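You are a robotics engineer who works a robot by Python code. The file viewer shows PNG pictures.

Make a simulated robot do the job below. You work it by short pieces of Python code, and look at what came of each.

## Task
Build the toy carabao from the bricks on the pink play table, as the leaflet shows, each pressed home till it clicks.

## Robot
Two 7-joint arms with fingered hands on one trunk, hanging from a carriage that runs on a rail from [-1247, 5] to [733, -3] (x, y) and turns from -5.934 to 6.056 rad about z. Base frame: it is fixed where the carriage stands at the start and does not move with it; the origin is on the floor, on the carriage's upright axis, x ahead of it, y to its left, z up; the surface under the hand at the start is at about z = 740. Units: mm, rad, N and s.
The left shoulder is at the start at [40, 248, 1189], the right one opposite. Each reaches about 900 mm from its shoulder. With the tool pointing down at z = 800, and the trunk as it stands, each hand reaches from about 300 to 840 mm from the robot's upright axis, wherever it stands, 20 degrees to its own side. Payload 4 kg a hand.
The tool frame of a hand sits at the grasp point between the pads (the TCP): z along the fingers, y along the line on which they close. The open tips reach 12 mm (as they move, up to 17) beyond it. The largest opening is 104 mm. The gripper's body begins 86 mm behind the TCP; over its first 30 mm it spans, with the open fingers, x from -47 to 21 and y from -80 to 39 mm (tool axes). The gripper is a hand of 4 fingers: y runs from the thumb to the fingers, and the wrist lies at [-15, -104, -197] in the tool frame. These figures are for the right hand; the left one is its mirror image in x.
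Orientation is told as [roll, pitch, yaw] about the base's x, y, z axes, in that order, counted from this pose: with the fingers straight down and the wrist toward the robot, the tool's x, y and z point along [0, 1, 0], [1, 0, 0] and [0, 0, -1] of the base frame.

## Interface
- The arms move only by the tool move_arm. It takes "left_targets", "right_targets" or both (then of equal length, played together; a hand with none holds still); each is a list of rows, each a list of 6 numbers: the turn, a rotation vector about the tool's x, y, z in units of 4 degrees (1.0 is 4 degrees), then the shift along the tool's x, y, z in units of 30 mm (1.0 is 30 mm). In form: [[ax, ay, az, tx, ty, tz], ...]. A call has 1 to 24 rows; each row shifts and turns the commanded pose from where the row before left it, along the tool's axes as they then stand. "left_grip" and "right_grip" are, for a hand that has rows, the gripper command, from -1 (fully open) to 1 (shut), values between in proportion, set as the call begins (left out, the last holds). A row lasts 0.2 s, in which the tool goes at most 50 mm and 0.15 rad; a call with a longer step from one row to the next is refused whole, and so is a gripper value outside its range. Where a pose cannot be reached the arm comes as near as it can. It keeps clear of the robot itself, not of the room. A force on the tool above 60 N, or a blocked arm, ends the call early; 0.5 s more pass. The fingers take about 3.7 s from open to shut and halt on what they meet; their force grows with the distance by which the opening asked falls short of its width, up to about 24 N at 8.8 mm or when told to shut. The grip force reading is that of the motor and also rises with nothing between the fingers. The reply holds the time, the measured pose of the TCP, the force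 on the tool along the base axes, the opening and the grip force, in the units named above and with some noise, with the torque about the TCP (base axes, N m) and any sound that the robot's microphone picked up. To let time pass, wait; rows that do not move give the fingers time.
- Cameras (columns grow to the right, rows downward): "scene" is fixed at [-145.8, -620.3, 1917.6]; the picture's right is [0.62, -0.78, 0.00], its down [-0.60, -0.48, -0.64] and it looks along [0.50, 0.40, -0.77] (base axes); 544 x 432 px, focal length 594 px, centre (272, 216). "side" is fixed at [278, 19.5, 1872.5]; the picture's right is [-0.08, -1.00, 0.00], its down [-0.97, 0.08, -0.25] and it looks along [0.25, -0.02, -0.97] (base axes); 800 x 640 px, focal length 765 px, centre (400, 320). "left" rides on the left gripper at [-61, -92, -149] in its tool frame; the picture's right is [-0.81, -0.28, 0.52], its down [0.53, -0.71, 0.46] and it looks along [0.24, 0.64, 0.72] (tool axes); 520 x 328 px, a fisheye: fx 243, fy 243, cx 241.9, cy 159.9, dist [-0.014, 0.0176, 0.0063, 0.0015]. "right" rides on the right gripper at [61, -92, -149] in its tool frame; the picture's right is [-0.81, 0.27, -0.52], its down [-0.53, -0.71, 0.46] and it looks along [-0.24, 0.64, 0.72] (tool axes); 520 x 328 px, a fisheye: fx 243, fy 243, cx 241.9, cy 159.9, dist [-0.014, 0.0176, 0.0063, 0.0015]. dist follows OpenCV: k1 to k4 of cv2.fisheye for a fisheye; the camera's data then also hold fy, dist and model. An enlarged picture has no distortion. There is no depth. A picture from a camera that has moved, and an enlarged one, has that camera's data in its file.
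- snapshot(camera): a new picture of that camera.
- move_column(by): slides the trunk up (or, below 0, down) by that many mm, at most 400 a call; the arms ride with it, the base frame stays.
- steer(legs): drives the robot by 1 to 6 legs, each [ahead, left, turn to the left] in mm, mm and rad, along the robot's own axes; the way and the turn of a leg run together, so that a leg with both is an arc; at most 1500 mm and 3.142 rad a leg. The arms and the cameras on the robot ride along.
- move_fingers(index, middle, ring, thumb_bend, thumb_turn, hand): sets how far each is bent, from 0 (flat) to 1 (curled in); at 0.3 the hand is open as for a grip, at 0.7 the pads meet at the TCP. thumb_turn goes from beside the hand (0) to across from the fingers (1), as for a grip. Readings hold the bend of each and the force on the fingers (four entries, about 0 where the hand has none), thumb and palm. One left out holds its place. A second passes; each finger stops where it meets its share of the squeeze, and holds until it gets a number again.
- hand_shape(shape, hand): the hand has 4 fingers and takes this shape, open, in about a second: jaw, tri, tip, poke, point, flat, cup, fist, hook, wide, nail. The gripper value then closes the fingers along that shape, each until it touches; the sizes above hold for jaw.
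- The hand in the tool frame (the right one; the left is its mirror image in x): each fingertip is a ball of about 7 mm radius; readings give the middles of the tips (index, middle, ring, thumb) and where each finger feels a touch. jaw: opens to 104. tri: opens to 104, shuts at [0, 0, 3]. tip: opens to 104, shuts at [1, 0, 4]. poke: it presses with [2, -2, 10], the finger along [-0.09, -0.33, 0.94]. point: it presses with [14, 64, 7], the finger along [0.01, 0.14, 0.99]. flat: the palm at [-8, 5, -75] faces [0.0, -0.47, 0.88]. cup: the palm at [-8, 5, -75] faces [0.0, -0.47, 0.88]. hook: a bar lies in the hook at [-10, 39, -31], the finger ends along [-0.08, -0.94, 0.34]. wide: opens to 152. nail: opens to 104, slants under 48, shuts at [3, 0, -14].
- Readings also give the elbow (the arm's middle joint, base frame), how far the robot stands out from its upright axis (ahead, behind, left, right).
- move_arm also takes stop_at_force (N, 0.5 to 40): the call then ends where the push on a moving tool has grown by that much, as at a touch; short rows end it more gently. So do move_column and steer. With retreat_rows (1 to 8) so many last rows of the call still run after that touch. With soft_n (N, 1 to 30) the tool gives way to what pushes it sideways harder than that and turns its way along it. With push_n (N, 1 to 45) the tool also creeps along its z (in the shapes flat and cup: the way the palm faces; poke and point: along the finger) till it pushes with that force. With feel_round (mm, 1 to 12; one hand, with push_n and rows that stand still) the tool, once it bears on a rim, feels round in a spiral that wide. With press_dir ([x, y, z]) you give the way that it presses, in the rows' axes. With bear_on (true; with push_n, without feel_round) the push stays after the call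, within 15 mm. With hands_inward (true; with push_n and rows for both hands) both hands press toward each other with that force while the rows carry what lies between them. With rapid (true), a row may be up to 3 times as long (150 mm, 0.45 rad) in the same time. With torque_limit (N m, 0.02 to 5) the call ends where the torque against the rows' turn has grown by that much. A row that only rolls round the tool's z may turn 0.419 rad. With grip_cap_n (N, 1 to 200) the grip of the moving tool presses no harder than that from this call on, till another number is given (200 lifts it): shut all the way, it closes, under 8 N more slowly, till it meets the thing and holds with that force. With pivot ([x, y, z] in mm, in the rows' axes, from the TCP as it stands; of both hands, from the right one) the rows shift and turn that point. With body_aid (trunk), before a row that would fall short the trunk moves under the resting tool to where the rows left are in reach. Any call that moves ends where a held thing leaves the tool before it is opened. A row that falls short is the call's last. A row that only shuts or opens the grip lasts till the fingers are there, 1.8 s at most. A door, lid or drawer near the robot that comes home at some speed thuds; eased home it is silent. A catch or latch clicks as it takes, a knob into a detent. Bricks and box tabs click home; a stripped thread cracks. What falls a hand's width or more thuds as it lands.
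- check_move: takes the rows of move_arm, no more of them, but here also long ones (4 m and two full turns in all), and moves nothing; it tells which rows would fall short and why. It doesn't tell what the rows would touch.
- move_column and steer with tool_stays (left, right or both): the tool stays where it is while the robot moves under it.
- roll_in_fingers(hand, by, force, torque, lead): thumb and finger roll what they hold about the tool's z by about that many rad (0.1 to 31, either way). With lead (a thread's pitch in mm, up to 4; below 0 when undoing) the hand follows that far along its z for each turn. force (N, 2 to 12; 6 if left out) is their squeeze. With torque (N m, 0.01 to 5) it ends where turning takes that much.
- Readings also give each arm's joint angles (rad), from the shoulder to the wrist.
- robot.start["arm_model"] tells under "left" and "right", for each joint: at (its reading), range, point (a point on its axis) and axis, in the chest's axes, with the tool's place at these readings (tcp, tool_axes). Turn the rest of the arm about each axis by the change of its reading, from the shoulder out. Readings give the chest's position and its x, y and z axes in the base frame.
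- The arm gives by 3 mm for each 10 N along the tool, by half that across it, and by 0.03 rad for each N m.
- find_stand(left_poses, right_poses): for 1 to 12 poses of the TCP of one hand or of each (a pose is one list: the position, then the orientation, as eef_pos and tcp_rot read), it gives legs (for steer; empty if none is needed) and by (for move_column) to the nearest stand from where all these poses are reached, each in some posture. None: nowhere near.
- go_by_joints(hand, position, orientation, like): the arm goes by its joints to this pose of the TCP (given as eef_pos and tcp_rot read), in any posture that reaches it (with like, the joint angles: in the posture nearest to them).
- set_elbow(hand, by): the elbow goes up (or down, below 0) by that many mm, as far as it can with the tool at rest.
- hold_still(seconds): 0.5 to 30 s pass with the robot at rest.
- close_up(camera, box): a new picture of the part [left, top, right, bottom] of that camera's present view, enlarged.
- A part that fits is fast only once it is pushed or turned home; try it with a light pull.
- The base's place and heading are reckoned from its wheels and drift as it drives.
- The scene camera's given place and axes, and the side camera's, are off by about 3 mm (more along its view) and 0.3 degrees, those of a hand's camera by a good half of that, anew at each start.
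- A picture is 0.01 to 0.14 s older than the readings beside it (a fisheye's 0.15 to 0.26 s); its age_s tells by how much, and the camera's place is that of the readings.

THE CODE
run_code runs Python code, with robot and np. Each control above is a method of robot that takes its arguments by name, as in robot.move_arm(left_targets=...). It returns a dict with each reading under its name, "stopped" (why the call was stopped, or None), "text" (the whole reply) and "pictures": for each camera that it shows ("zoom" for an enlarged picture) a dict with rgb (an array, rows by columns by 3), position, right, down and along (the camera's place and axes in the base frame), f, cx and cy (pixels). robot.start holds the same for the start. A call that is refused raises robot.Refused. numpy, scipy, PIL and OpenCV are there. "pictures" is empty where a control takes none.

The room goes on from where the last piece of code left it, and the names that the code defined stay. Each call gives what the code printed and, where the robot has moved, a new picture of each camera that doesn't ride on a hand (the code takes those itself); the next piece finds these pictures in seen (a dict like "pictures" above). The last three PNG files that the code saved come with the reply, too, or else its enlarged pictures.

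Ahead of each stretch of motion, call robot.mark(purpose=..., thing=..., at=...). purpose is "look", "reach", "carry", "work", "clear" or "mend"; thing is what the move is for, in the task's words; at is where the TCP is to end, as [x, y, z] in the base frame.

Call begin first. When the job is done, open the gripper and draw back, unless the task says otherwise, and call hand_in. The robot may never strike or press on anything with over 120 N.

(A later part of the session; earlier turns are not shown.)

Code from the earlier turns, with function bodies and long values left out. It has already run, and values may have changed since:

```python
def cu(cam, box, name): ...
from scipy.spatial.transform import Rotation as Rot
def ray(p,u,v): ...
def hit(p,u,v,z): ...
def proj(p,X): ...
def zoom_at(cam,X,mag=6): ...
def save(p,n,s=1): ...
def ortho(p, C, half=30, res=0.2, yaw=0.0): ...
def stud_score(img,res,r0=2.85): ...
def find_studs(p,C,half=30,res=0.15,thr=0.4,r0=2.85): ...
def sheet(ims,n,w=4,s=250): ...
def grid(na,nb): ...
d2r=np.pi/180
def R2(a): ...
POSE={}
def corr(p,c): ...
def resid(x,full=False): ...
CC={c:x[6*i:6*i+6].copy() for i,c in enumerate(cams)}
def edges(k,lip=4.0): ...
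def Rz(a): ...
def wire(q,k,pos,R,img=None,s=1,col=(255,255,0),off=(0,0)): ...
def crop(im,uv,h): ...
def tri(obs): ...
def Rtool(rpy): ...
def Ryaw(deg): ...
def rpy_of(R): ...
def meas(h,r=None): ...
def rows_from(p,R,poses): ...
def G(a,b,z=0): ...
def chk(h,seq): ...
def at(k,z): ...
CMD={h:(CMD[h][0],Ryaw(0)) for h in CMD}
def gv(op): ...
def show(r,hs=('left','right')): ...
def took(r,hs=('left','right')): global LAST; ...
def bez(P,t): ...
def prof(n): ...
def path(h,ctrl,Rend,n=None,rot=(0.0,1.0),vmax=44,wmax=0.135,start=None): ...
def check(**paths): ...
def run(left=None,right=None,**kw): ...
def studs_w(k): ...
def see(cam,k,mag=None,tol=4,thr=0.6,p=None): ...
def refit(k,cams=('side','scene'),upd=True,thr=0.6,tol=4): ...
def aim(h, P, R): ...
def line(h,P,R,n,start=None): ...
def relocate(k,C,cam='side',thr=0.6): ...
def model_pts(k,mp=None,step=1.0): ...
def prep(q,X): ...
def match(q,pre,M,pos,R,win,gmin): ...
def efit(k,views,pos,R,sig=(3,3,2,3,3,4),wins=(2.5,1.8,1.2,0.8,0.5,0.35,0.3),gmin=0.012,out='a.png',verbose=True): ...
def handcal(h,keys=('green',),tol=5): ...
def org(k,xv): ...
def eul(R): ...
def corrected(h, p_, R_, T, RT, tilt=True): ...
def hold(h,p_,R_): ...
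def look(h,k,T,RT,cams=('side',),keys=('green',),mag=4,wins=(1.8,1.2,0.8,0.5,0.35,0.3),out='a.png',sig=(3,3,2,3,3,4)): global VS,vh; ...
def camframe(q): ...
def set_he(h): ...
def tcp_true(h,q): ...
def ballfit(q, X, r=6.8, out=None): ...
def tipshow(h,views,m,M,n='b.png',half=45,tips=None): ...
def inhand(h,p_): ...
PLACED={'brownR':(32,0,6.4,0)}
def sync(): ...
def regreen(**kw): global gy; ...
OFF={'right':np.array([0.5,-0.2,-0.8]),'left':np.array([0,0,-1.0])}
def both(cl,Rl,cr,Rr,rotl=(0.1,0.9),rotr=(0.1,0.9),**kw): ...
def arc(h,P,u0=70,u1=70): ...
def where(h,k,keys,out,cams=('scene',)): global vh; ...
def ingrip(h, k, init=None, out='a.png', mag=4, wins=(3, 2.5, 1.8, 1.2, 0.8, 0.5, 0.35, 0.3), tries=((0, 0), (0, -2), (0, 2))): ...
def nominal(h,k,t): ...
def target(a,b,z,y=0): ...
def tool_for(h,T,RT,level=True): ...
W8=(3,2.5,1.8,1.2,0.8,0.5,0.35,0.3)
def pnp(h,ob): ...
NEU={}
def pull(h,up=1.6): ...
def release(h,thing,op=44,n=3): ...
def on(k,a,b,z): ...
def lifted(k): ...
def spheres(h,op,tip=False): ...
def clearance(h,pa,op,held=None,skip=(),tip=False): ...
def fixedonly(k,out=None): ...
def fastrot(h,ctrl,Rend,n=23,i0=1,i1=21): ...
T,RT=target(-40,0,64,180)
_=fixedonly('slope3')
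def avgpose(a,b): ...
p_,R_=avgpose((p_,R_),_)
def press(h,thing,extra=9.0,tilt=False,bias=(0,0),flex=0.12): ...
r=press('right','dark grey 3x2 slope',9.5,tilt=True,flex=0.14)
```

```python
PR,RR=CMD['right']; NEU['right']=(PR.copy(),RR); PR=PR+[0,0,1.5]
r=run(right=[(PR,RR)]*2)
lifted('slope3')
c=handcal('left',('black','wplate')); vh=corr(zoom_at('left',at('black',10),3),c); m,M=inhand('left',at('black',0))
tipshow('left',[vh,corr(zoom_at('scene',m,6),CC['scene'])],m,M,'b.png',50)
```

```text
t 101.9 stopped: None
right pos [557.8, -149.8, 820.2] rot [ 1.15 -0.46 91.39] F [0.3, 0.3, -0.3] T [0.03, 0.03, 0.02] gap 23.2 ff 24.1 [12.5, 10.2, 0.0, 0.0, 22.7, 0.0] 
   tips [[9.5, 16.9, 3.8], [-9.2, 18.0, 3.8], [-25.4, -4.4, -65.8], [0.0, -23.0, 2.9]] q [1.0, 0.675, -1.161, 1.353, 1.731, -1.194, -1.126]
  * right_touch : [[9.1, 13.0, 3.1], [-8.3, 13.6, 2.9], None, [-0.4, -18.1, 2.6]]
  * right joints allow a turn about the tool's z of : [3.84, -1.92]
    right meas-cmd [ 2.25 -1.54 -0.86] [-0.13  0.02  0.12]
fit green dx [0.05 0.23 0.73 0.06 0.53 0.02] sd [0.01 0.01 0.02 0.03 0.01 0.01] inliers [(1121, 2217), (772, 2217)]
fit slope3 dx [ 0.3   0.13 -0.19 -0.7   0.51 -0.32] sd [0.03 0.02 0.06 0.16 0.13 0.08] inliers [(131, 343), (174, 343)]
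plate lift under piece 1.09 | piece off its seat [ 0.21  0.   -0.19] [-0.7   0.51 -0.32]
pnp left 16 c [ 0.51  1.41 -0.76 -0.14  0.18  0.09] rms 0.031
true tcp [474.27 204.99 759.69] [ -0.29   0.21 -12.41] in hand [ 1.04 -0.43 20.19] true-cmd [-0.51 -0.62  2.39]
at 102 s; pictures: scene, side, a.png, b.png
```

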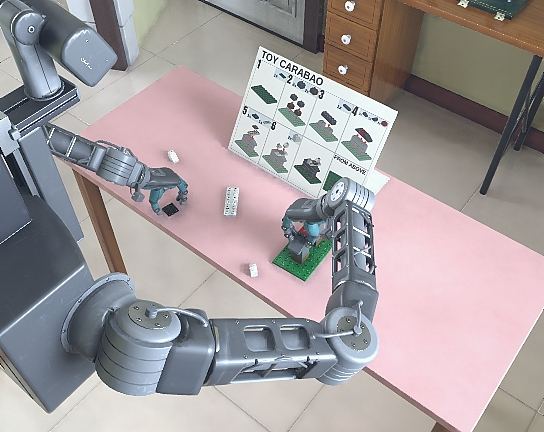

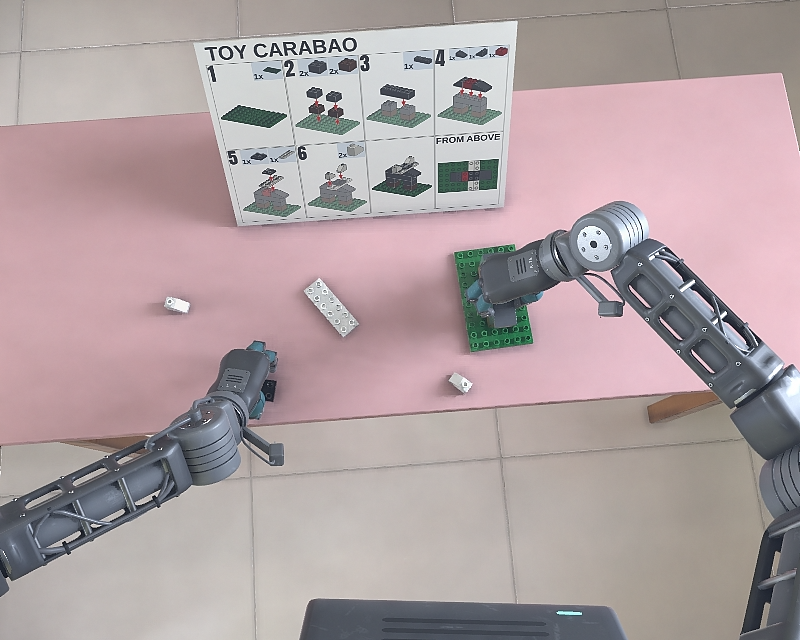

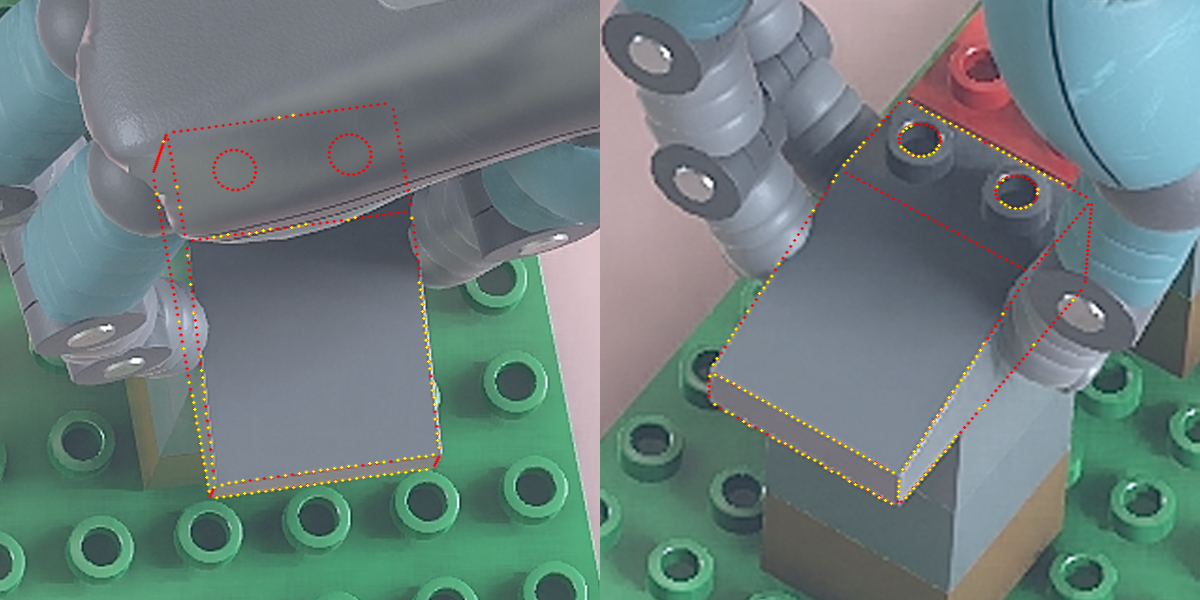

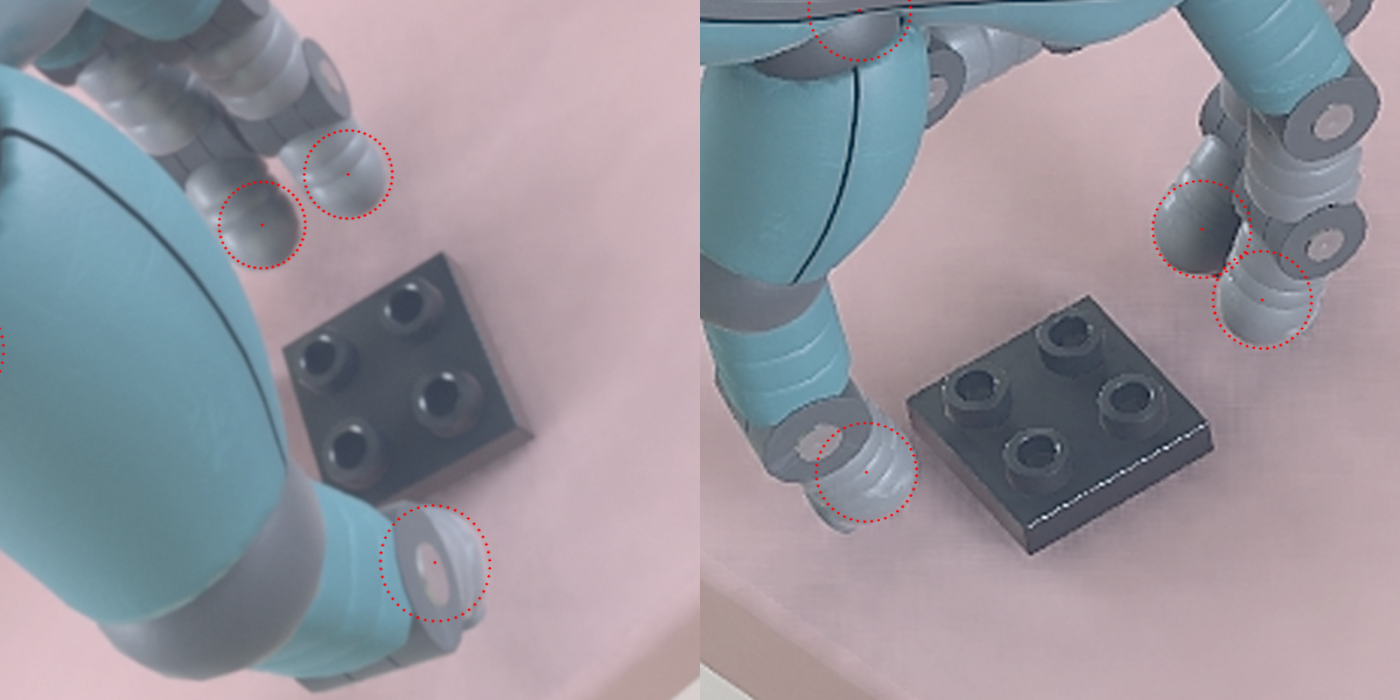

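```python
PR,RR=NEU['right']
PL,RL=CMD['left']; PL=PL+RL@np.array([0.9,0.1,9.3])
robot.mark(purpose='reach',thing='black 2x2 plate (left hand; the right lets go of the slope)',at=PL.tolist())
r=run(left=line('left',PL,RL,4)+[(PL,RL)],right=[(PR,RR)]*5,right_grip=gv(60))
```

```text
t 103.2 stopped: None
left pos [476.3, 206.6, 751.0] rot [ -0.34  -0.23 -12.32] F [-0.3, 0.6, 7.9] T [0.03, 0.17, 0.0] gap 48.2 ff 0.2 [0.7, 1.2, 0.0, 0.0, 6.1, 0.0] 
   tips [[-7.5, 30.2, 4.3], [8.9, 31.1, 3.8], [24.7, -7.0, -55.5], [-0.5, -32.5, 2.7]] q [1.133, 1.042, -1.78, 2.014, 0.405, -0.831, 1.272]
right pos [558.1, -148.1, 819.8] rot [ 1.15 -0.57 91.39] F [-0.3, -0.6, -1.3] T [-0.04, 0.02, 0.01] gap 60.9 ff 0.1 [0.0, 0.1, 0.0, 0.1, 0.1, 0.0] 
   tips [[8.7, 36.5, 3.4], [-8.4, 37.2, 4.2], [-24.4, -6.3, -55.9], [0.2, -38.0, 2.8]] q [0.997, 0.675, -1.161, 1.354, 1.731, -1.19, -1.124]
  * left_touch : [[-13.2, 32.0, 12.0], [13.7, 30.2, 11.6], None, [-4.4, -35.9, 11.3]]
  * left joints allow a turn about the tool's z of : [0.524, -2.269]
  * right joints allow a turn about the tool's z of : [3.84, -1.92]
    left meas-cmd [1.23 0.13 3.  ] [-0.38 -0.15  0.06]
    right meas-cmd [2.55 0.16 0.24] [-0.01  0.02  0.12]
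at 103 s; pictures: scene, side
```

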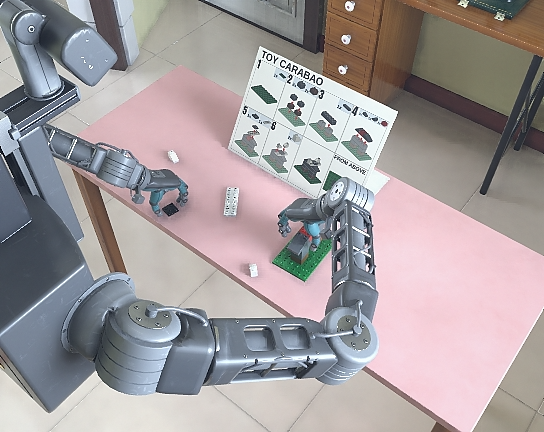

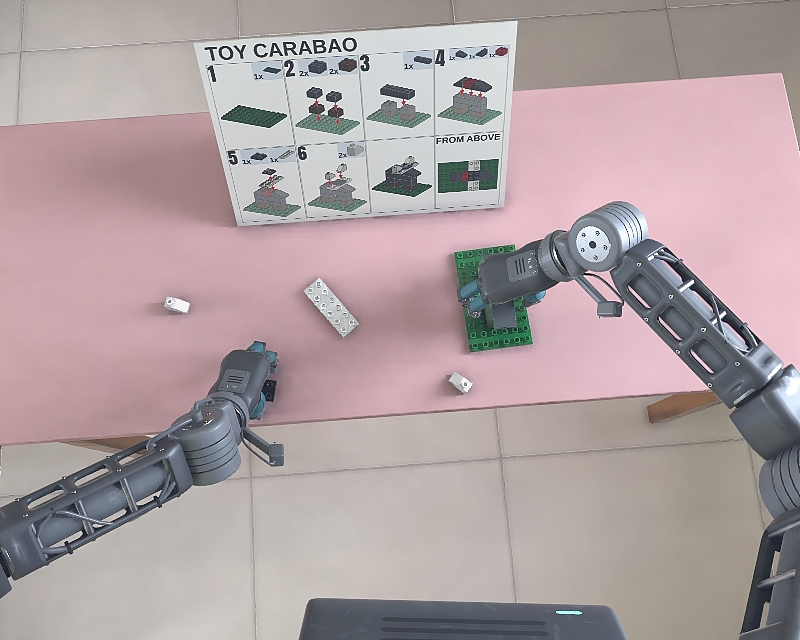

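```python
c=handcal('left',('black','wplate')); vh=corr(zoom_at('left',at('black',10),3),c); m,M=inhand('left',at('black',0))
tipshow('left',[vh,corr(zoom_at('scene',m,6),CC['scene'])],m,M,'b.png',50)
regreen()
```

```text
pnp left 16 c [-0.59  1.16 -0.58 -0.1   0.03  0.09] rms 0.03
true tcp [475.11 205.49 752.63] [ -0.39  -0.11 -12.48] in hand [ 0.35 -1.24 13.13] true-cmd [ 0.04 -0.98  4.63]
  green side 27 [-0.11  0.68]
  green scene 27 [0.01 0.6 ]
green change [-0.12  0.61] -0.16
at 103 s; pictures: b.png
```

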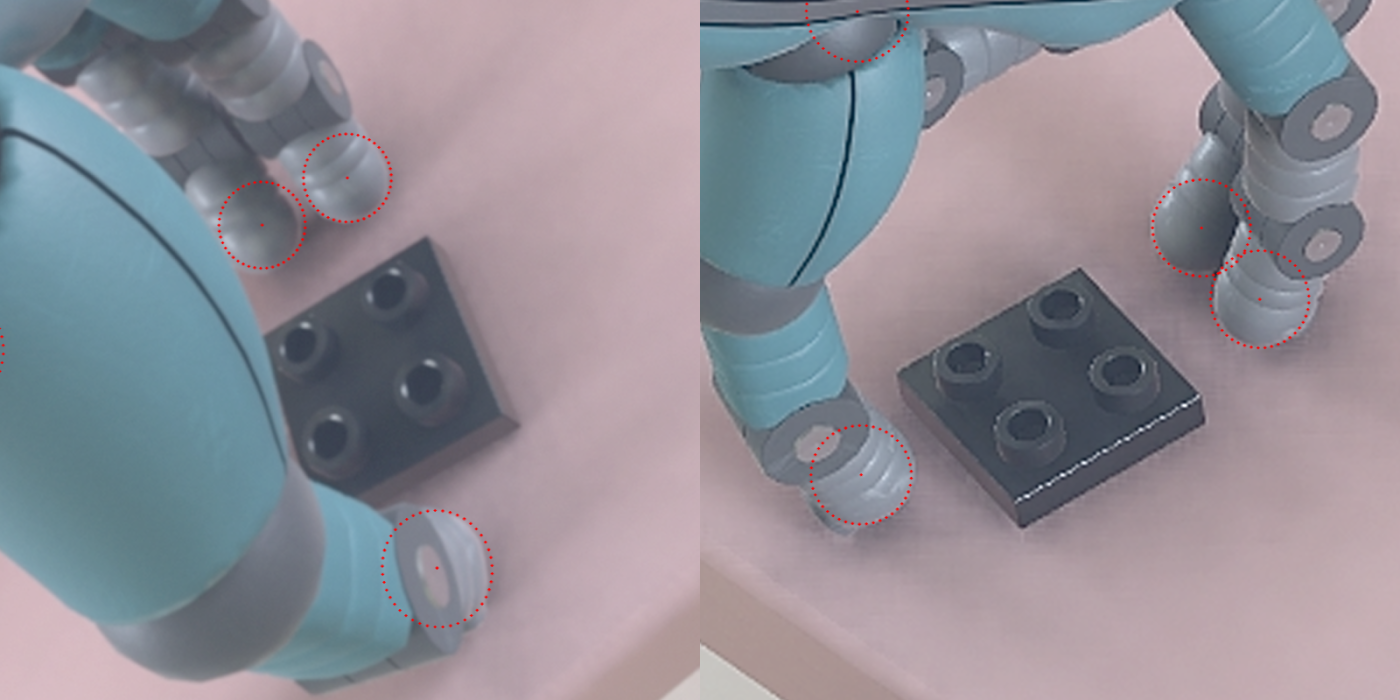

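```python
PL,RL=CMD['left']; PL=PL+[0,0,1.6]
OFF['right']=np.array([0.3,0.8,0.0])
PR=at('wplate',27)-OFF['right']; RR=Ryaw(POSE['wplate'][2]/d2r)
pr=path('right',arc('right',PR,75,85),RR,rot=(0.15,0.88)); pr.append(pr[-1])
b=clearance('right',pr,60); b=clearance('right',pr,103)
robot.mark(purpose='reach',thing='white 2x6 plate (right hand; the left grips the black plate)',at=at('wplate',11).tolist())
if b>3 and check(left=[(PL,RL)],right=pr): r=run(left=[(PL,RL)],right=pr,left_grip=1.0,right_grip=-1.0,grip_cap_n=12)
```

```text
clearance right {'long': (13.7, 0), 'red': (16.7, 0), 'slope3': (11.4, 1), 'wplate': (3.6, 14)}
clearance right {'red': (22.3, 0), 'slope3': (23.6, 0), 'wplate': (9.0, 14)}
check: 15 rows; every row is in reach
t 106.3 stopped: None
left pos [476.0, 206.0, 753.5] rot [ -0.17   0.06 -12.38] F [-0.5, -0.7, 7.3] T [0.0, 0.11, 0.01] gap 19.2 ff 5.1 [3.4, 3.5, 0.0, 0.0, 7.9, 0.1] 
   tips [[-9.0, 9.3, 3.7], [7.4, 10.0, 3.8], [24.5, -6.0, -59.1], [0.2, -30.0, 2.8]] q [1.138, 1.042, -1.78, 2.018, 0.414, -0.836, 1.267]
right pos [593.5, 97.8, 768.6] rot [ 0.23  0.17 35.7 ] F [0.2, -0.3, -0.1] T [0.01, 0.01, 0.02] gap 95.3 ff 0.0 [0.1, 0.1, 0.1, 0.0, 0.1, 0.0] 
   tips [[8.2, 58.5, 3.4], [-8.5, 58.5, 3.7], [-24.4, -6.3, -55.9], [0.1, -59.3, 2.0]] q [1.025, 0.138, -1.403, 1.197, 0.716, -0.874, 0.559]
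  * left_touch : [[-8.7, 6.4, 7.1], [7.5, 6.2, 6.7], None, [0.2, -26.0, 7.0]]
  * left joints allow a turn about the tool's z of : [0.524, -1.396]
  * right joints allow a turn about the tool's z of : [1.396, -1.047]
    left meas-cmd [ 0.93 -0.47  3.9 ] [-0.16  0.09  0.01]
    right meas-cmd [ 0.88 -0.7   2.1 ] [ 0.09  0.27 -0.17]
at 106 s; pictures: scene, side
```

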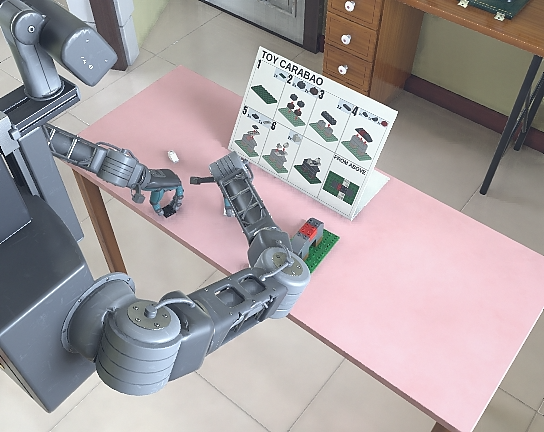

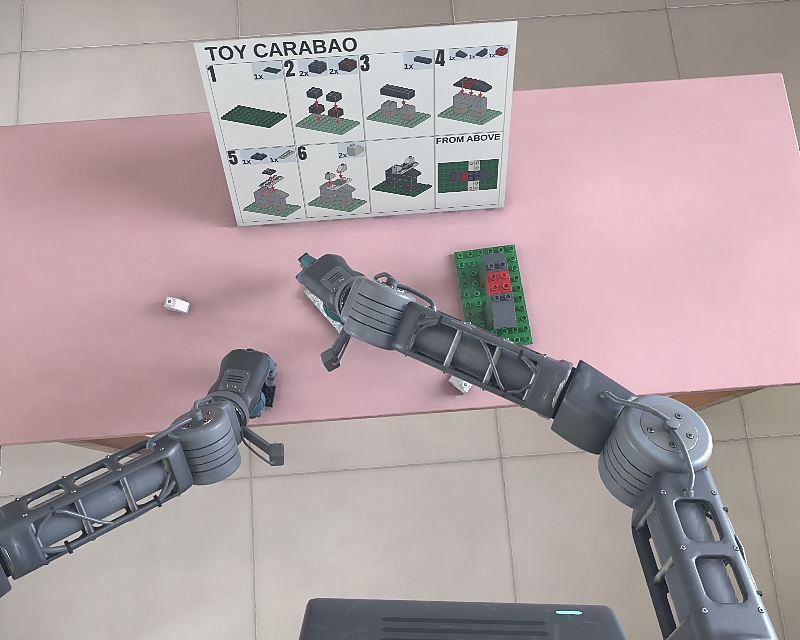

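```python
ingrip('left','black',nominal('left','black',[0.3,-10,14]),None)
m,M=meas('left'); vh=corr(zoom_at('left',m+[-9,0,-8],4),CC['left'])
tipshow('left',[vh,corr(zoom_at('scene',m,6),CC['scene']),corr(zoom_at('side',m,6),CC['side']),corr(zoom_at('right',m,3),CC['right'])],m,M,'a.png',45)
m,M=meas('right'); c=handcal('right',('wplate',)); vh=corr(zoom_at('right',at('wplate',10),2),c); m,M=inhand('right',at('wplate',0))
tipshow('right',[vh,corr(zoom_at('left',m,3),CC['left'])],m,M,'b.png',85)
```

```text
fit black dx [ 0.05  0.01 -0.06 -0.02 -0.05  0.01] sd [0.17 0.06 0.26 0.24 0.27 0.11] inliers [(123, 297)]
left black in hand [ 0.28 -9.25 14.44] rot vs nominal (tool axes) [-0.09  0.22 -0.8 ]
pnp right 11 c [ 2.59 -1.19  2.99  0.19 -0.14  0.05] rms 0.014
true tcp [594.29  98.63 768.32] [ 0.28 -0.04 35.77] in hand [ 1.2  -0.75 28.82] true-cmd [1.68 0.14 1.82]
at 110 s; pictures: a.png, b.png
```

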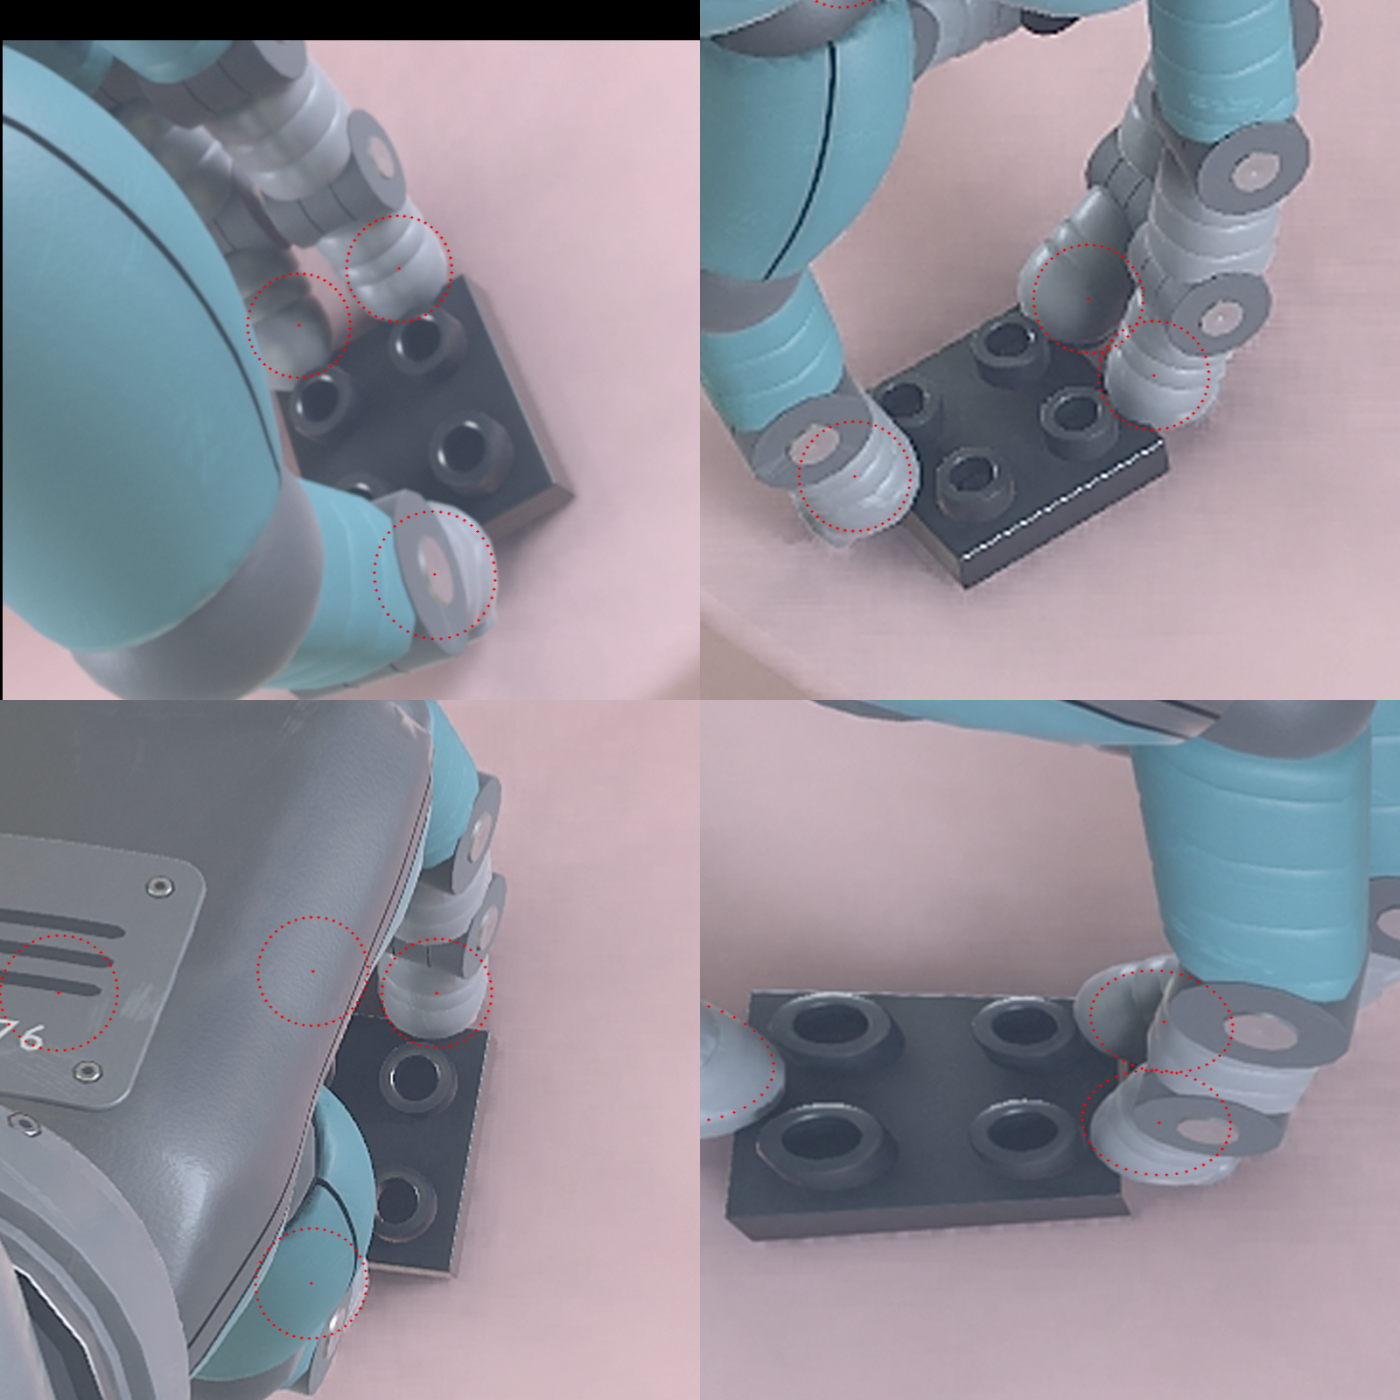

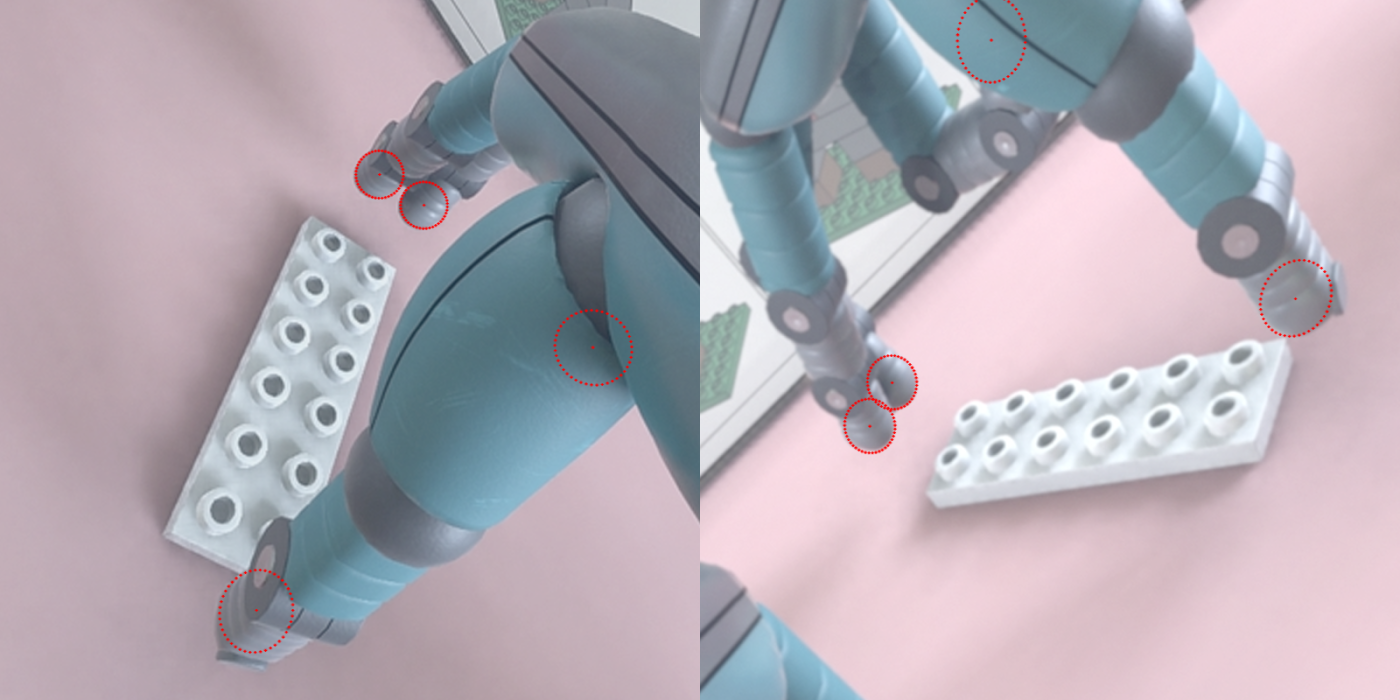

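```python
PL,RL=CMD['left']
robot.mark(purpose='mend',thing='black 2x2 plate',at=(PL+[0,0,4]).tolist())
run(left=[(PL+[0,0,d],RL) for d in(1.0,2.5,3.5,4.5)],left_grip=gv(56),grip_cap_n=200)
OFF['left']=np.array([-1.0,0.5,1.8]); OFF['right']=np.array([0.3,-0.6,0.0])
PL=on('wplate',22,0,36)-OFF['left']; RL=Ryaw(POSE['wplate'][2]/d2r-90); PL=PL-RL@np.array([-3,0,0])
PR=on('wsR',-2,0,50)-OFF['right']; RR=Ryaw(POSE['wsR'][2]/d2r-90); PR=PR-RR@np.array([1,0,0])
l0=CMD['left'][0]; r0=CMD['right'][0]
pl,pr=both([l0+[0,0,40],l0+[0,0,50],PL+[-30,30,25],PL],RL,[r0+[-5,-10,35],PR+[20,30,25],PR],RR,rotl=(0.15,0.95),rotr=(0.08,0.95))
POSE['black'][:2]+=[-8,1.7]
a=clearance('left',pl,56); b=clearance('right',pr,103); check(left=pl,right=pr)
```

```text
t 113.7 stopped: None
left pos [476.2, 207.3, 753.8] rot [ -0.17   0.11 -12.38] F [-0.2, 0.1, 0.6] T [-0.01, 0.02, -0.03] gap 55.9 ff 0.0 [0.0, 0.0, 0.0, 0.0, 0.1, 0.0] 
   tips [[-9.1, 35.0, 3.8], [8.8, 35.2, 3.6], [25.5, -6.5, -55.7], [-0.2, -36.5, 2.6]] q [1.138, 1.047, -1.775, 2.023, 0.421, -0.84, 1.26]
  * left joints allow a turn about the tool's z of : [0.524, -1.396]
    left meas-cmd [ 1.13  0.83 -0.3 ] [-0.14  0.15  0.01]
clearance left {'black': (2.5, 0), 'wplate': (19.4, 16)}
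clearance right {'wplate': (9.2, 0), 'long': (19.2, 14), 'slope3': (7.7, 16), 'grey1': (21.8, 15)}
check: 17 rows; every row is in reach
at 114 s; pictures: scene, side
```

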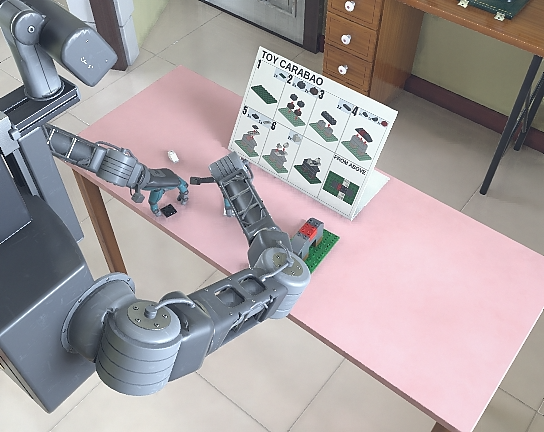

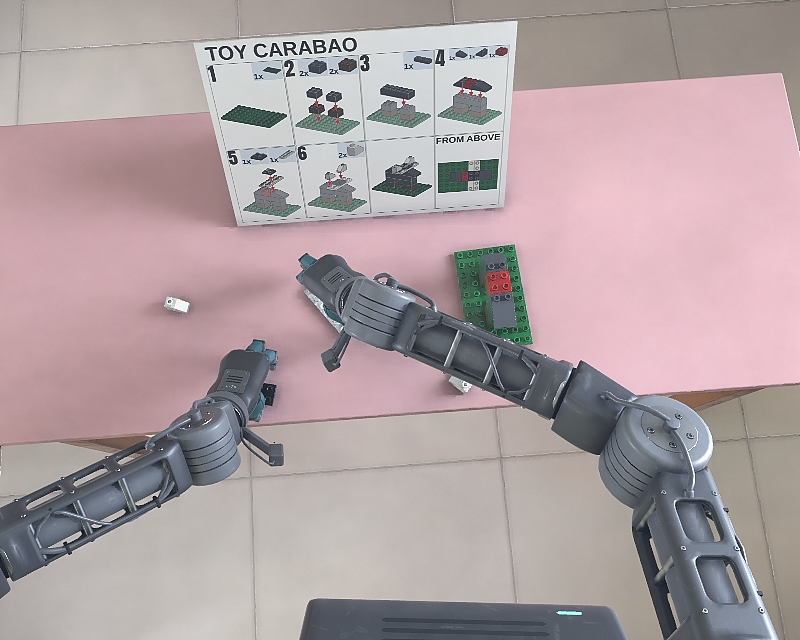

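```python
PR=PR+RR@np.array([0,-16,0])
pl,pr=both([l0+[0,0,45],l0+[0,0,55],PL+[-30,30,25],PL],RL,[r0+[-5,-10,35],PR+[10,40,25],PR],RR,rotl=(0.15,0.95),rotr=(0.08,0.95))
a=clearance('left',pl,56); b=clearance('right',pr,103)
robot.mark(purpose='reach',thing='white 2x6 plate (left hand) and white 1x2 slope (right hand)',at=on('wplate',22,0,2).tolist())
if check(left=pl,right=pr):
    r=run(left=pl,right=pr)
    took(robot.hand_shape(shape='nail',hand='left'),['left'])
    took(robot.hand_shape(shape='tip',hand='right'),['right'])
    PL2=PL-[0,0,8]; PR2=PR+RR@np.array([0,16,12])
    pr=[CMD['right']]*3+line('right',PR2,RR,9)
    r=run(left=line('left',PL2,RL,12),right=pr,left_grip=gv(42),right_grip=gv(36))
```

```text
clearance left {'black': (2.5, 0), 'wplate': (19.4, 16)}
clearance right {'wplate': (9.2, 0), 'slope3': (23.3, 16)}
check: 17 rows; every row is in reach
t 117.5 stopped: None
left pos [616.5, 113.5, 774.8] rot [ -0.17   0.11 -53.92] F [-0.8, 0.1, 0.3] T [0.01, 0.01, 0.04] gap 56.3 ff 0.0 [0.0, 0.0, 0.0, 0.1, 0.0, 0.0] 
   tips [[-9.1, 35.0, 3.8], [8.8, 35.2, 3.6], [25.5, -6.5, -55.7], [-0.2, -36.5, 2.6]] q [1.326, 0.604, -1.801, 1.326, 1.662, -0.541, -0.314]
right pos [447.0, -76.5, 792.2] rot [  0.06   0.17 -42.51] F [-0.5, 0.4, -0.3] T [0.01, 0.0, -0.01] gap 95.3 ff 0.1 [0.1, 0.0, 0.0, 0.1, 0.1, 0.0] 
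   tips [[8.2, 58.5, 3.4], [-8.5, 58.5, 3.7], [-24.4, -6.3, -55.9], [0.1, -59.3, 2.0]] q [0.705, 0.41, -1.262, 1.908, 0.183, -1.97, 1.881]
  * left joints allow a turn about the tool's z of : [1.047, 0.0]
  * right joints allow a turn about the tool's z of : [0.873, -4.887]
    left meas-cmd [2.32 0.06 1.1 ] [-0.01  0.21  0.22]
    right meas-cmd [ 0.43 -1.03  2.7 ] [0.16 0.09 0.15]
t 118.4 stopped: None
left pos [616.1, 113.5, 774.7] rot [ -0.17   0.11 -53.92] F [0.3, 0.1, -0.2] T [0.03, 0.0, 0.03] gap 90.3 ff 0.1 [0.0, 0.1, 0.0, 0.0, 0.1, 0.1] 
   tips [[0.1, 58.5, 1.9], [9.4, -4.2, -45.7], [25.5, -6.5, -55.7], [0.5, -58.8, 0.7]] q [1.328, 0.606, -1.801, 1.328, 1.66, -0.541, -0.312]
t 119.3 stopped: None
right pos [446.9, -76.2, 792.3] rot [  0.06   0.17 -42.51] F [-0.5, -0.3, -0.8] T [0.0, 0.02, 0.02] gap 96.6 ff 0.1 [0.0, 0.0, 0.1, 0.1, 0.0, 0.0] 
   tips [[0.0, 58.2, 3.2], [-9.0, -2.9, -45.3], [-24.4, -6.3, -55.9], [0.7, -59.4, 0.8]] q [0.705, 0.41, -1.262, 1.906, 0.183, -1.97, 1.881]
t 123.1 stopped: None
left pos [614.3, 114.2, 766.5] rot [ -0.17   0.11 -53.92] F [-0.5, -0.2, 0.3] T [-0.02, -0.02, -0.02] gap 42.0 ff 0.0 [0.1, 0.0, 0.0, 0.0, 0.1, 0.0] 
   tips [[-0.5, 28.2, -13.7], [8.8, -3.3, -47.3], [25.5, -6.5, -55.7], [-1.1, -29.5, -14.9]] q [1.311, 0.6, -1.798, 1.314, 1.662, -0.532, -0.326]
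right pos [457.0, -87.7, 777.9] rot [ -0.06   0.17 -42.51] F [0.1, 0.6, -0.6] T [0.03, -0.04, 0.01] gap 37.5 ff 0.1 [0.0, 0.0, 0.1, 0.0, 0.0, 0.0] 
   tips [[0.5, 25.0, 4.0], [-9.4, -3.7, -47.3], [-25.6, -7.6, -54.7], [0.5, -26.0, 3.7]] q [0.698, 0.431, -1.257, 1.871, 0.18, -1.913, 1.868]
  * left joints allow a turn about the tool's z of : [1.047, 0.0]
  * right joints allow a turn about the tool's z of : [0.175, -4.887]
    left meas-cmd [0.12 0.76 0.8 ] [-0.01  0.21  0.22]
    right meas-cmd [-1.34 -1.39  0.4 ] [0.07 0.17 0.15]
at 123 s; pictures: scene, side
```

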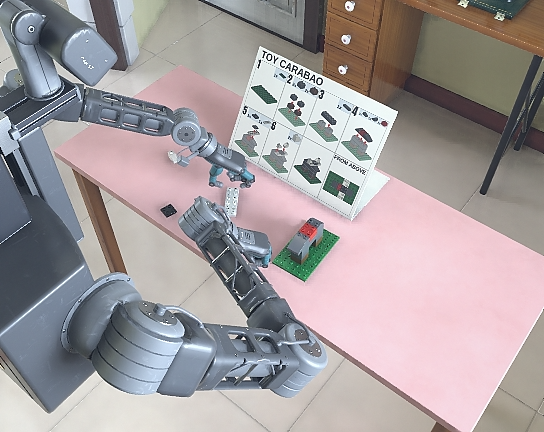

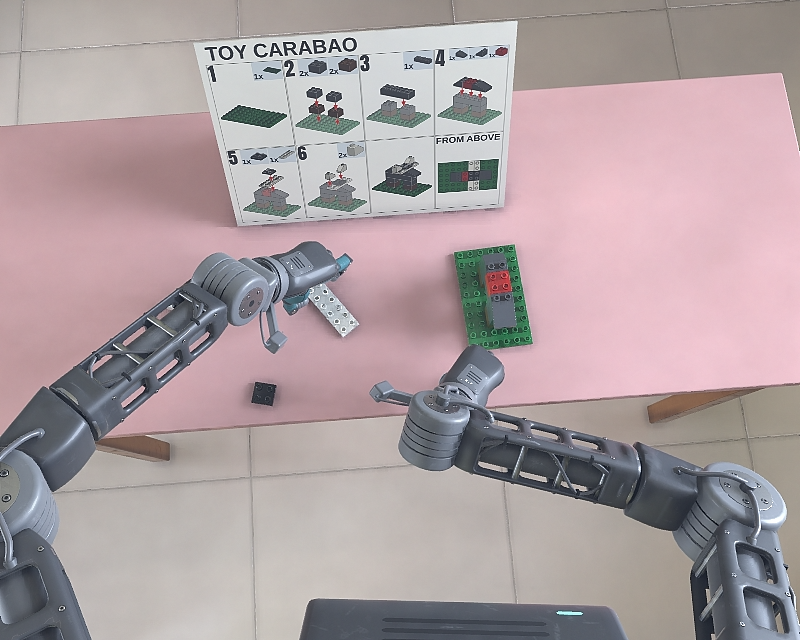

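```python
refit('wplate',upd=False); refit('wsR',upd=False); regreen()
c=handcal('left',('wplate',)); vh=corr(zoom_at('left',on('wplate',10,0,20),2.5),c); mL,ML=inhand('left',at('wplate',0))
tipshow('left',[vh,corr(zoom_at('scene',mL,6),CC['scene']),corr(zoom_at('side',mL,6),CC['side'])],mL,ML,'a.png',55)
c=handcal('right',('wsR','green')); vh=corr(zoom_at('right',at('wsR',25),3),c); mR,MR=inhand('right',at('wsR',0))
tipshow('right',[vh,corr(zoom_at('scene',mR,6),CC['scene'])],mR,MR,'b.png',55)
```

```text
wplate side 10 [-0.02 -0.01]
  wplate scene 11 [-0.03 -0.04]
wplate change [-0.02 -0.02] -0.06
wsR not seen
  green side 37 [0.01 0.03]
  green scene 32 [ 0.   -0.05]
green change [ 0.01 -0.01] -0.02
pnp left 11 c [ 0.36  0.49 -0.32 -0.05  0.17 -0.05] rms 0.016
true tcp [611.95 114.45 767.41] [ -0.49   0.24 -54.  ] in hand [-24.06   1.19  28.11] true-cmd [-2.23  1.    1.71]
pnp right 52 c [ 2.98  1.25  1.28  0.09 -0.13  0.03] rms 0.102
true tcp [458.08 -87.71 777.68] [  0.05  -0.03 -42.46] in hand [ 3.94 -0.13 38.19] true-cmd [-0.26 -1.4   0.18]
at 123 s; pictures: a.png, b.png
```

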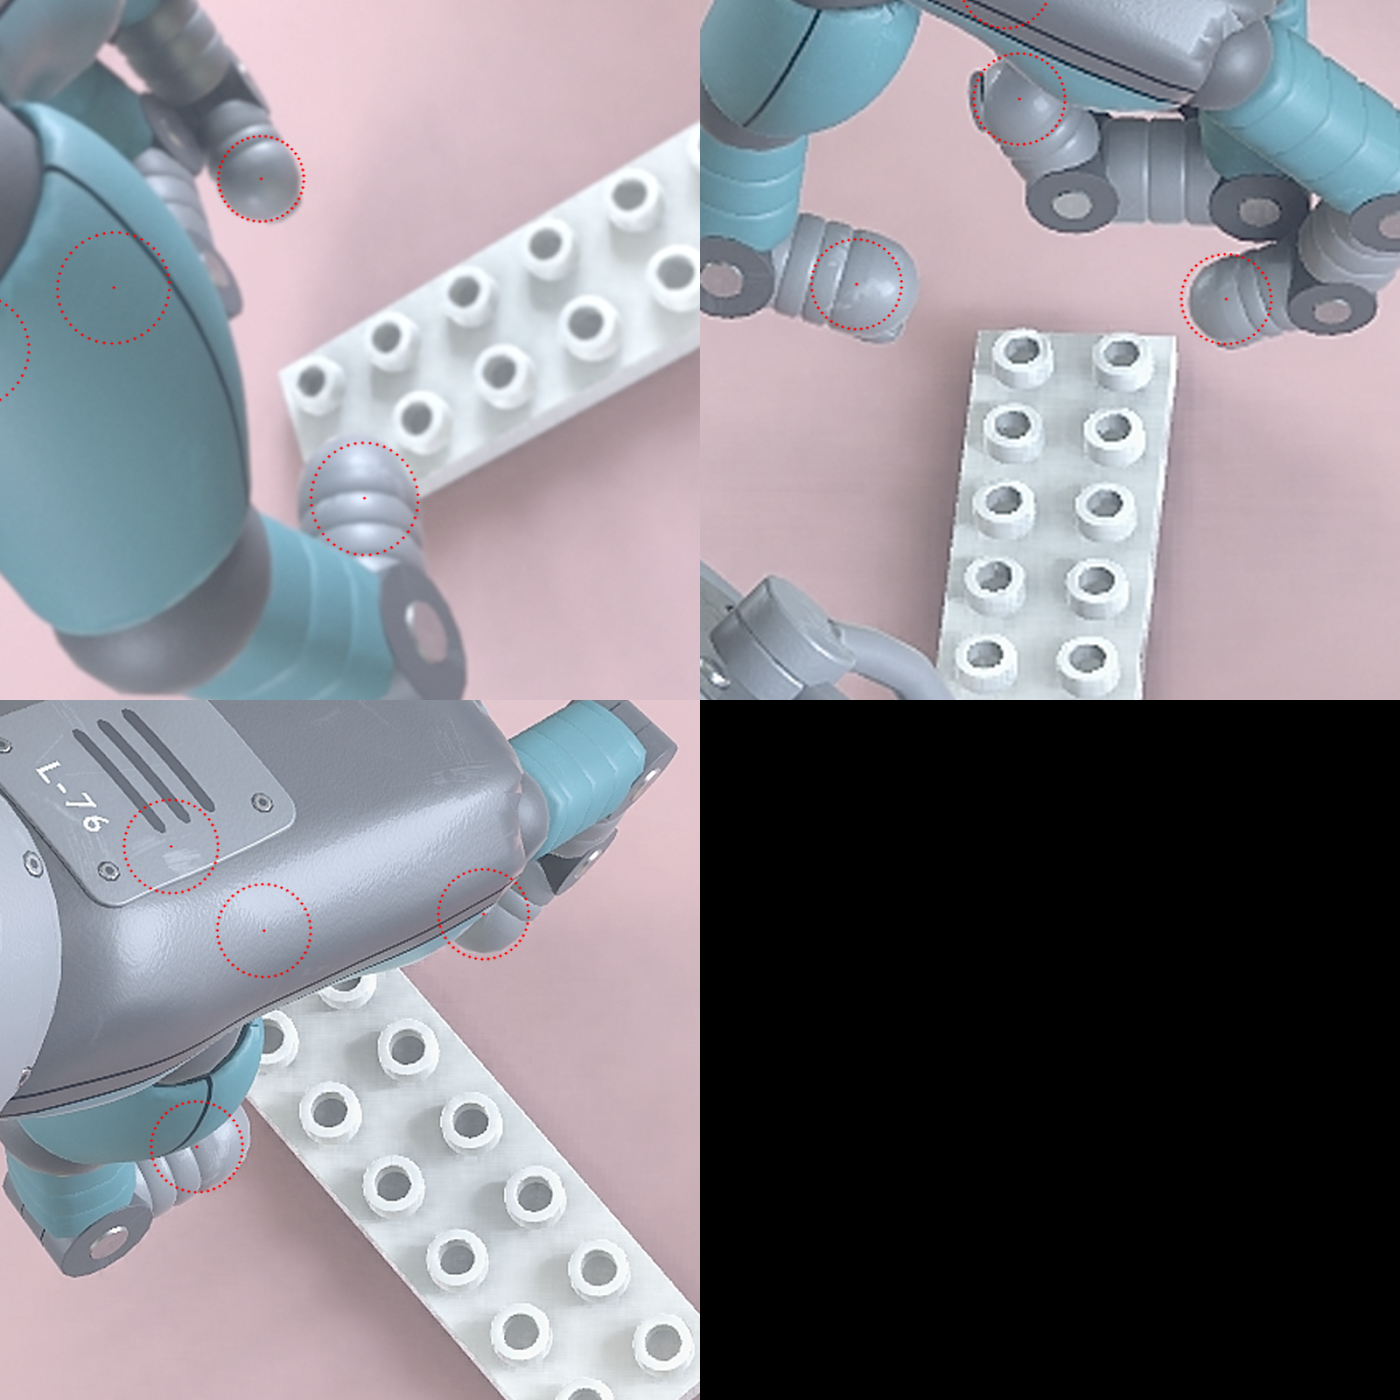

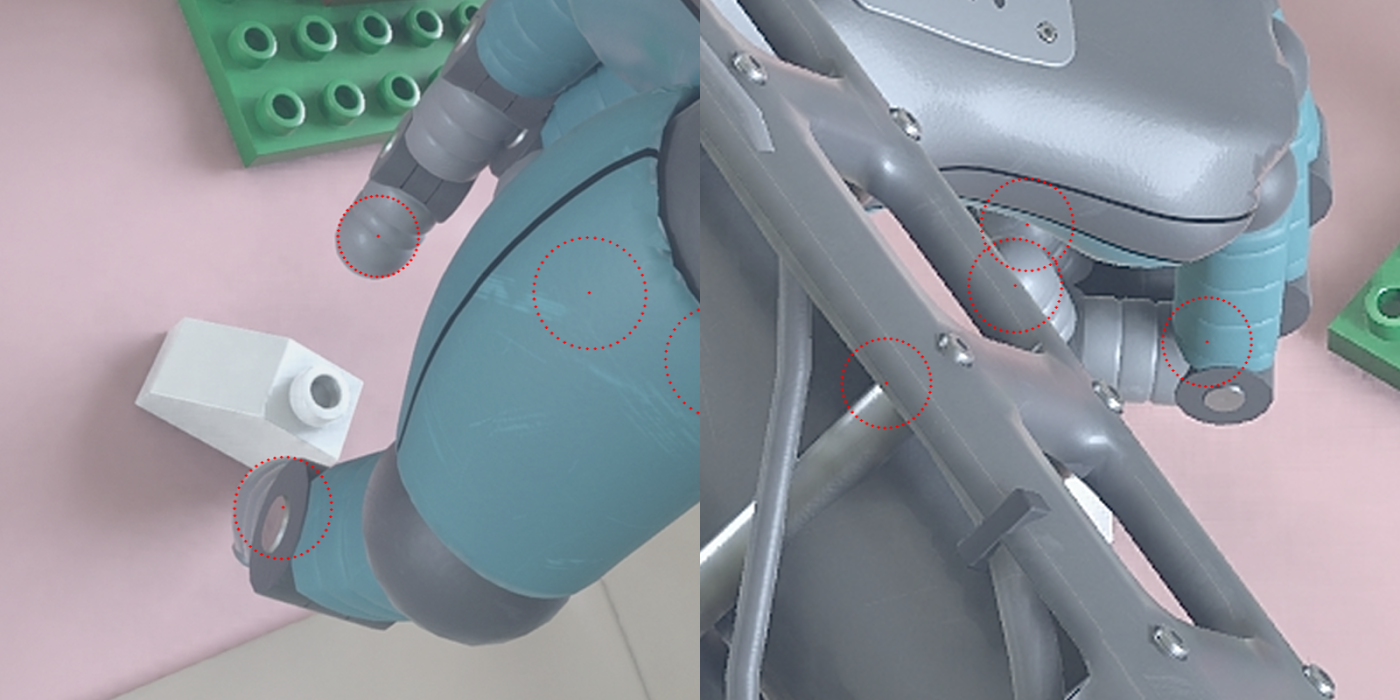

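```python
PL,RL=CMD['left']; PL=PL+RL@np.array([0,1.0,30.5])
PR,RR=CMD['right']; PR=PR+RR@np.array([1.4,0.5,19.9])
r=run(left=line('left',PL,RL,5),right=line('right',PR,RR,5))
o,_=see('right','wsR'); print([a[4] for a in o]); o2,_=see('left','wplate'); print(len(o2))
if o and len(o2)>5 and not r['stopped']:
    r=run(right=[CMD['right']],right_grip=1.0,grip_cap_n=16)
    r=run(left=[CMD['left']]*4,push_n=3)
    print(r['text'][-300:])
```

```text
t 124.6 stopped: None
left pos [614.9, 113.9, 736.3] rot [ -0.17   0.23 -53.92] F [-0.3, -0.3, 0.4] T [0.03, -0.01, -0.01] gap 42.0 ff 0.0 [0.0, 0.0, 0.0, 0.0, 0.1, 0.0] 
   tips [[-0.5, 28.2, -13.7], [8.8, -3.3, -47.3], [25.5, -6.5, -55.7], [-1.1, -29.5, -14.9]] q [1.243, 0.562, -1.777, 1.236, 1.677, -0.506, -0.391]
right pos [459.2, -85.8, 759.4] rot [ -0.06   0.17 -42.51] F [1.3, -0.3, -0.2] T [-0.03, 0.01, 0.01] gap 37.5 ff 0.0 [0.0, 0.0, 0.0, 0.0, 0.1, 0.0] 
   tips [[0.5, 25.0, 4.0], [-9.4, -3.7, -47.3], [-25.6, -7.6, -54.7], [0.5, -26.0, 3.7]] q [0.679, 0.421, -1.271, 1.824, 0.157, -1.871, 1.876]
  * left joints allow a turn about the tool's z of : [0.873, 0.0]
  * right joints allow a turn about the tool's z of : [1.047, -4.887]
    left meas-cmd [0.13 1.27 1.1 ] [0.08 0.27 0.22]
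    right meas-cmd [-0.46 -0.18  1.8 ] [0.07 0.17 0.15]
[array([0.55, 0.99, 0.  ])]
10
t 126.5 stopped: None
right pos [459.2, -85.9, 759.7] rot [  0.06   0.17 -42.51] F [0.1, -0.7, -1.0] T [0.0, -0.01, -0.03] gap 11.7 ff 16.1 [14.1, 0.0, 0.0, 0.1, 14.2, 0.1] 
   tips [[1.2, 10.3, 3.3], [-9.1, -3.8, -52.3], [-25.2, -6.6, -60.6], [-1.3, -14.2, 2.3]] q [0.679, 0.421, -1.271, 1.826, 0.157, -1.871, 1.876]
  * left_mean force : [0.23, 0.19, -0.04]
  * right_mean force : [-0.09, 0.06, -0.06]
  * right_touch : [[-0.3, 6.4, 4.0], None, None, [-0.2, -8.4, 3.4]]
  * right joints allow a turn about the tool's z of : [1.047, -4.887]
    right meas-cmd [-0.46 -0.28  2.1 ] [0.16 0.09 0.15]
t 127.4 stopped: None
left pos [616.2, 113.2, 733.4] rot [ -0.17   0.   -53.92] F [-0.4, 0.2, 2.5] T [-0.01, 0.0, 0.01] gap 41.9 ff 0.0 [2.2, 0.1, 0.1, 0.1, 1.2, 0.0] 
   tips [[-0.5, 28.2, -13.7], [8.8, -3.3, -47.3], [25.5, -6.5, -55.7], [-1.1, -29.5, -14.9]] q [1.234, 0.559, -1.773, 1.225, 1.681, -0.503, -0.401]
  * left_mean force : [-0.03, -0.38, 0.71]
  * left_touch : [[-4.0, 23.9, -7.3], None, None, [2.8, -23.1, -7.2]]
  * right_mean force : [-0.16, -0.1, -0.18]
  * right_touch : [[0.4, 6.5, 3.5], None, None, [0.2, -9.0, 2.7]]
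  * left joints allow a turn about the tool's z of : [0.873, 0.0]
    left meas-cmd [ 1.43  0.57 -1.8 ] [-0.1   0.14  0.22]
, 955.2]
left joints allow a turn about the tool's z of: [0.873, 0.0]
trunk travel left (down, up): [-311.0, 452.0]
robot x, y, heading: [3.2, 1.2, 0.001]
stands out: [672.0, 94.0, 470.0, 422.0]
chest position: [1.4, 0.7, 1188.8]
chest axes: [[1.0, 0.0, 0.0001], [0.0, 1.0, 0.0], [-0.0001, 0.0, 1.0]]
at 127 s; pictures: scene, side, 659_zoom.png, 661_zoom.png
```

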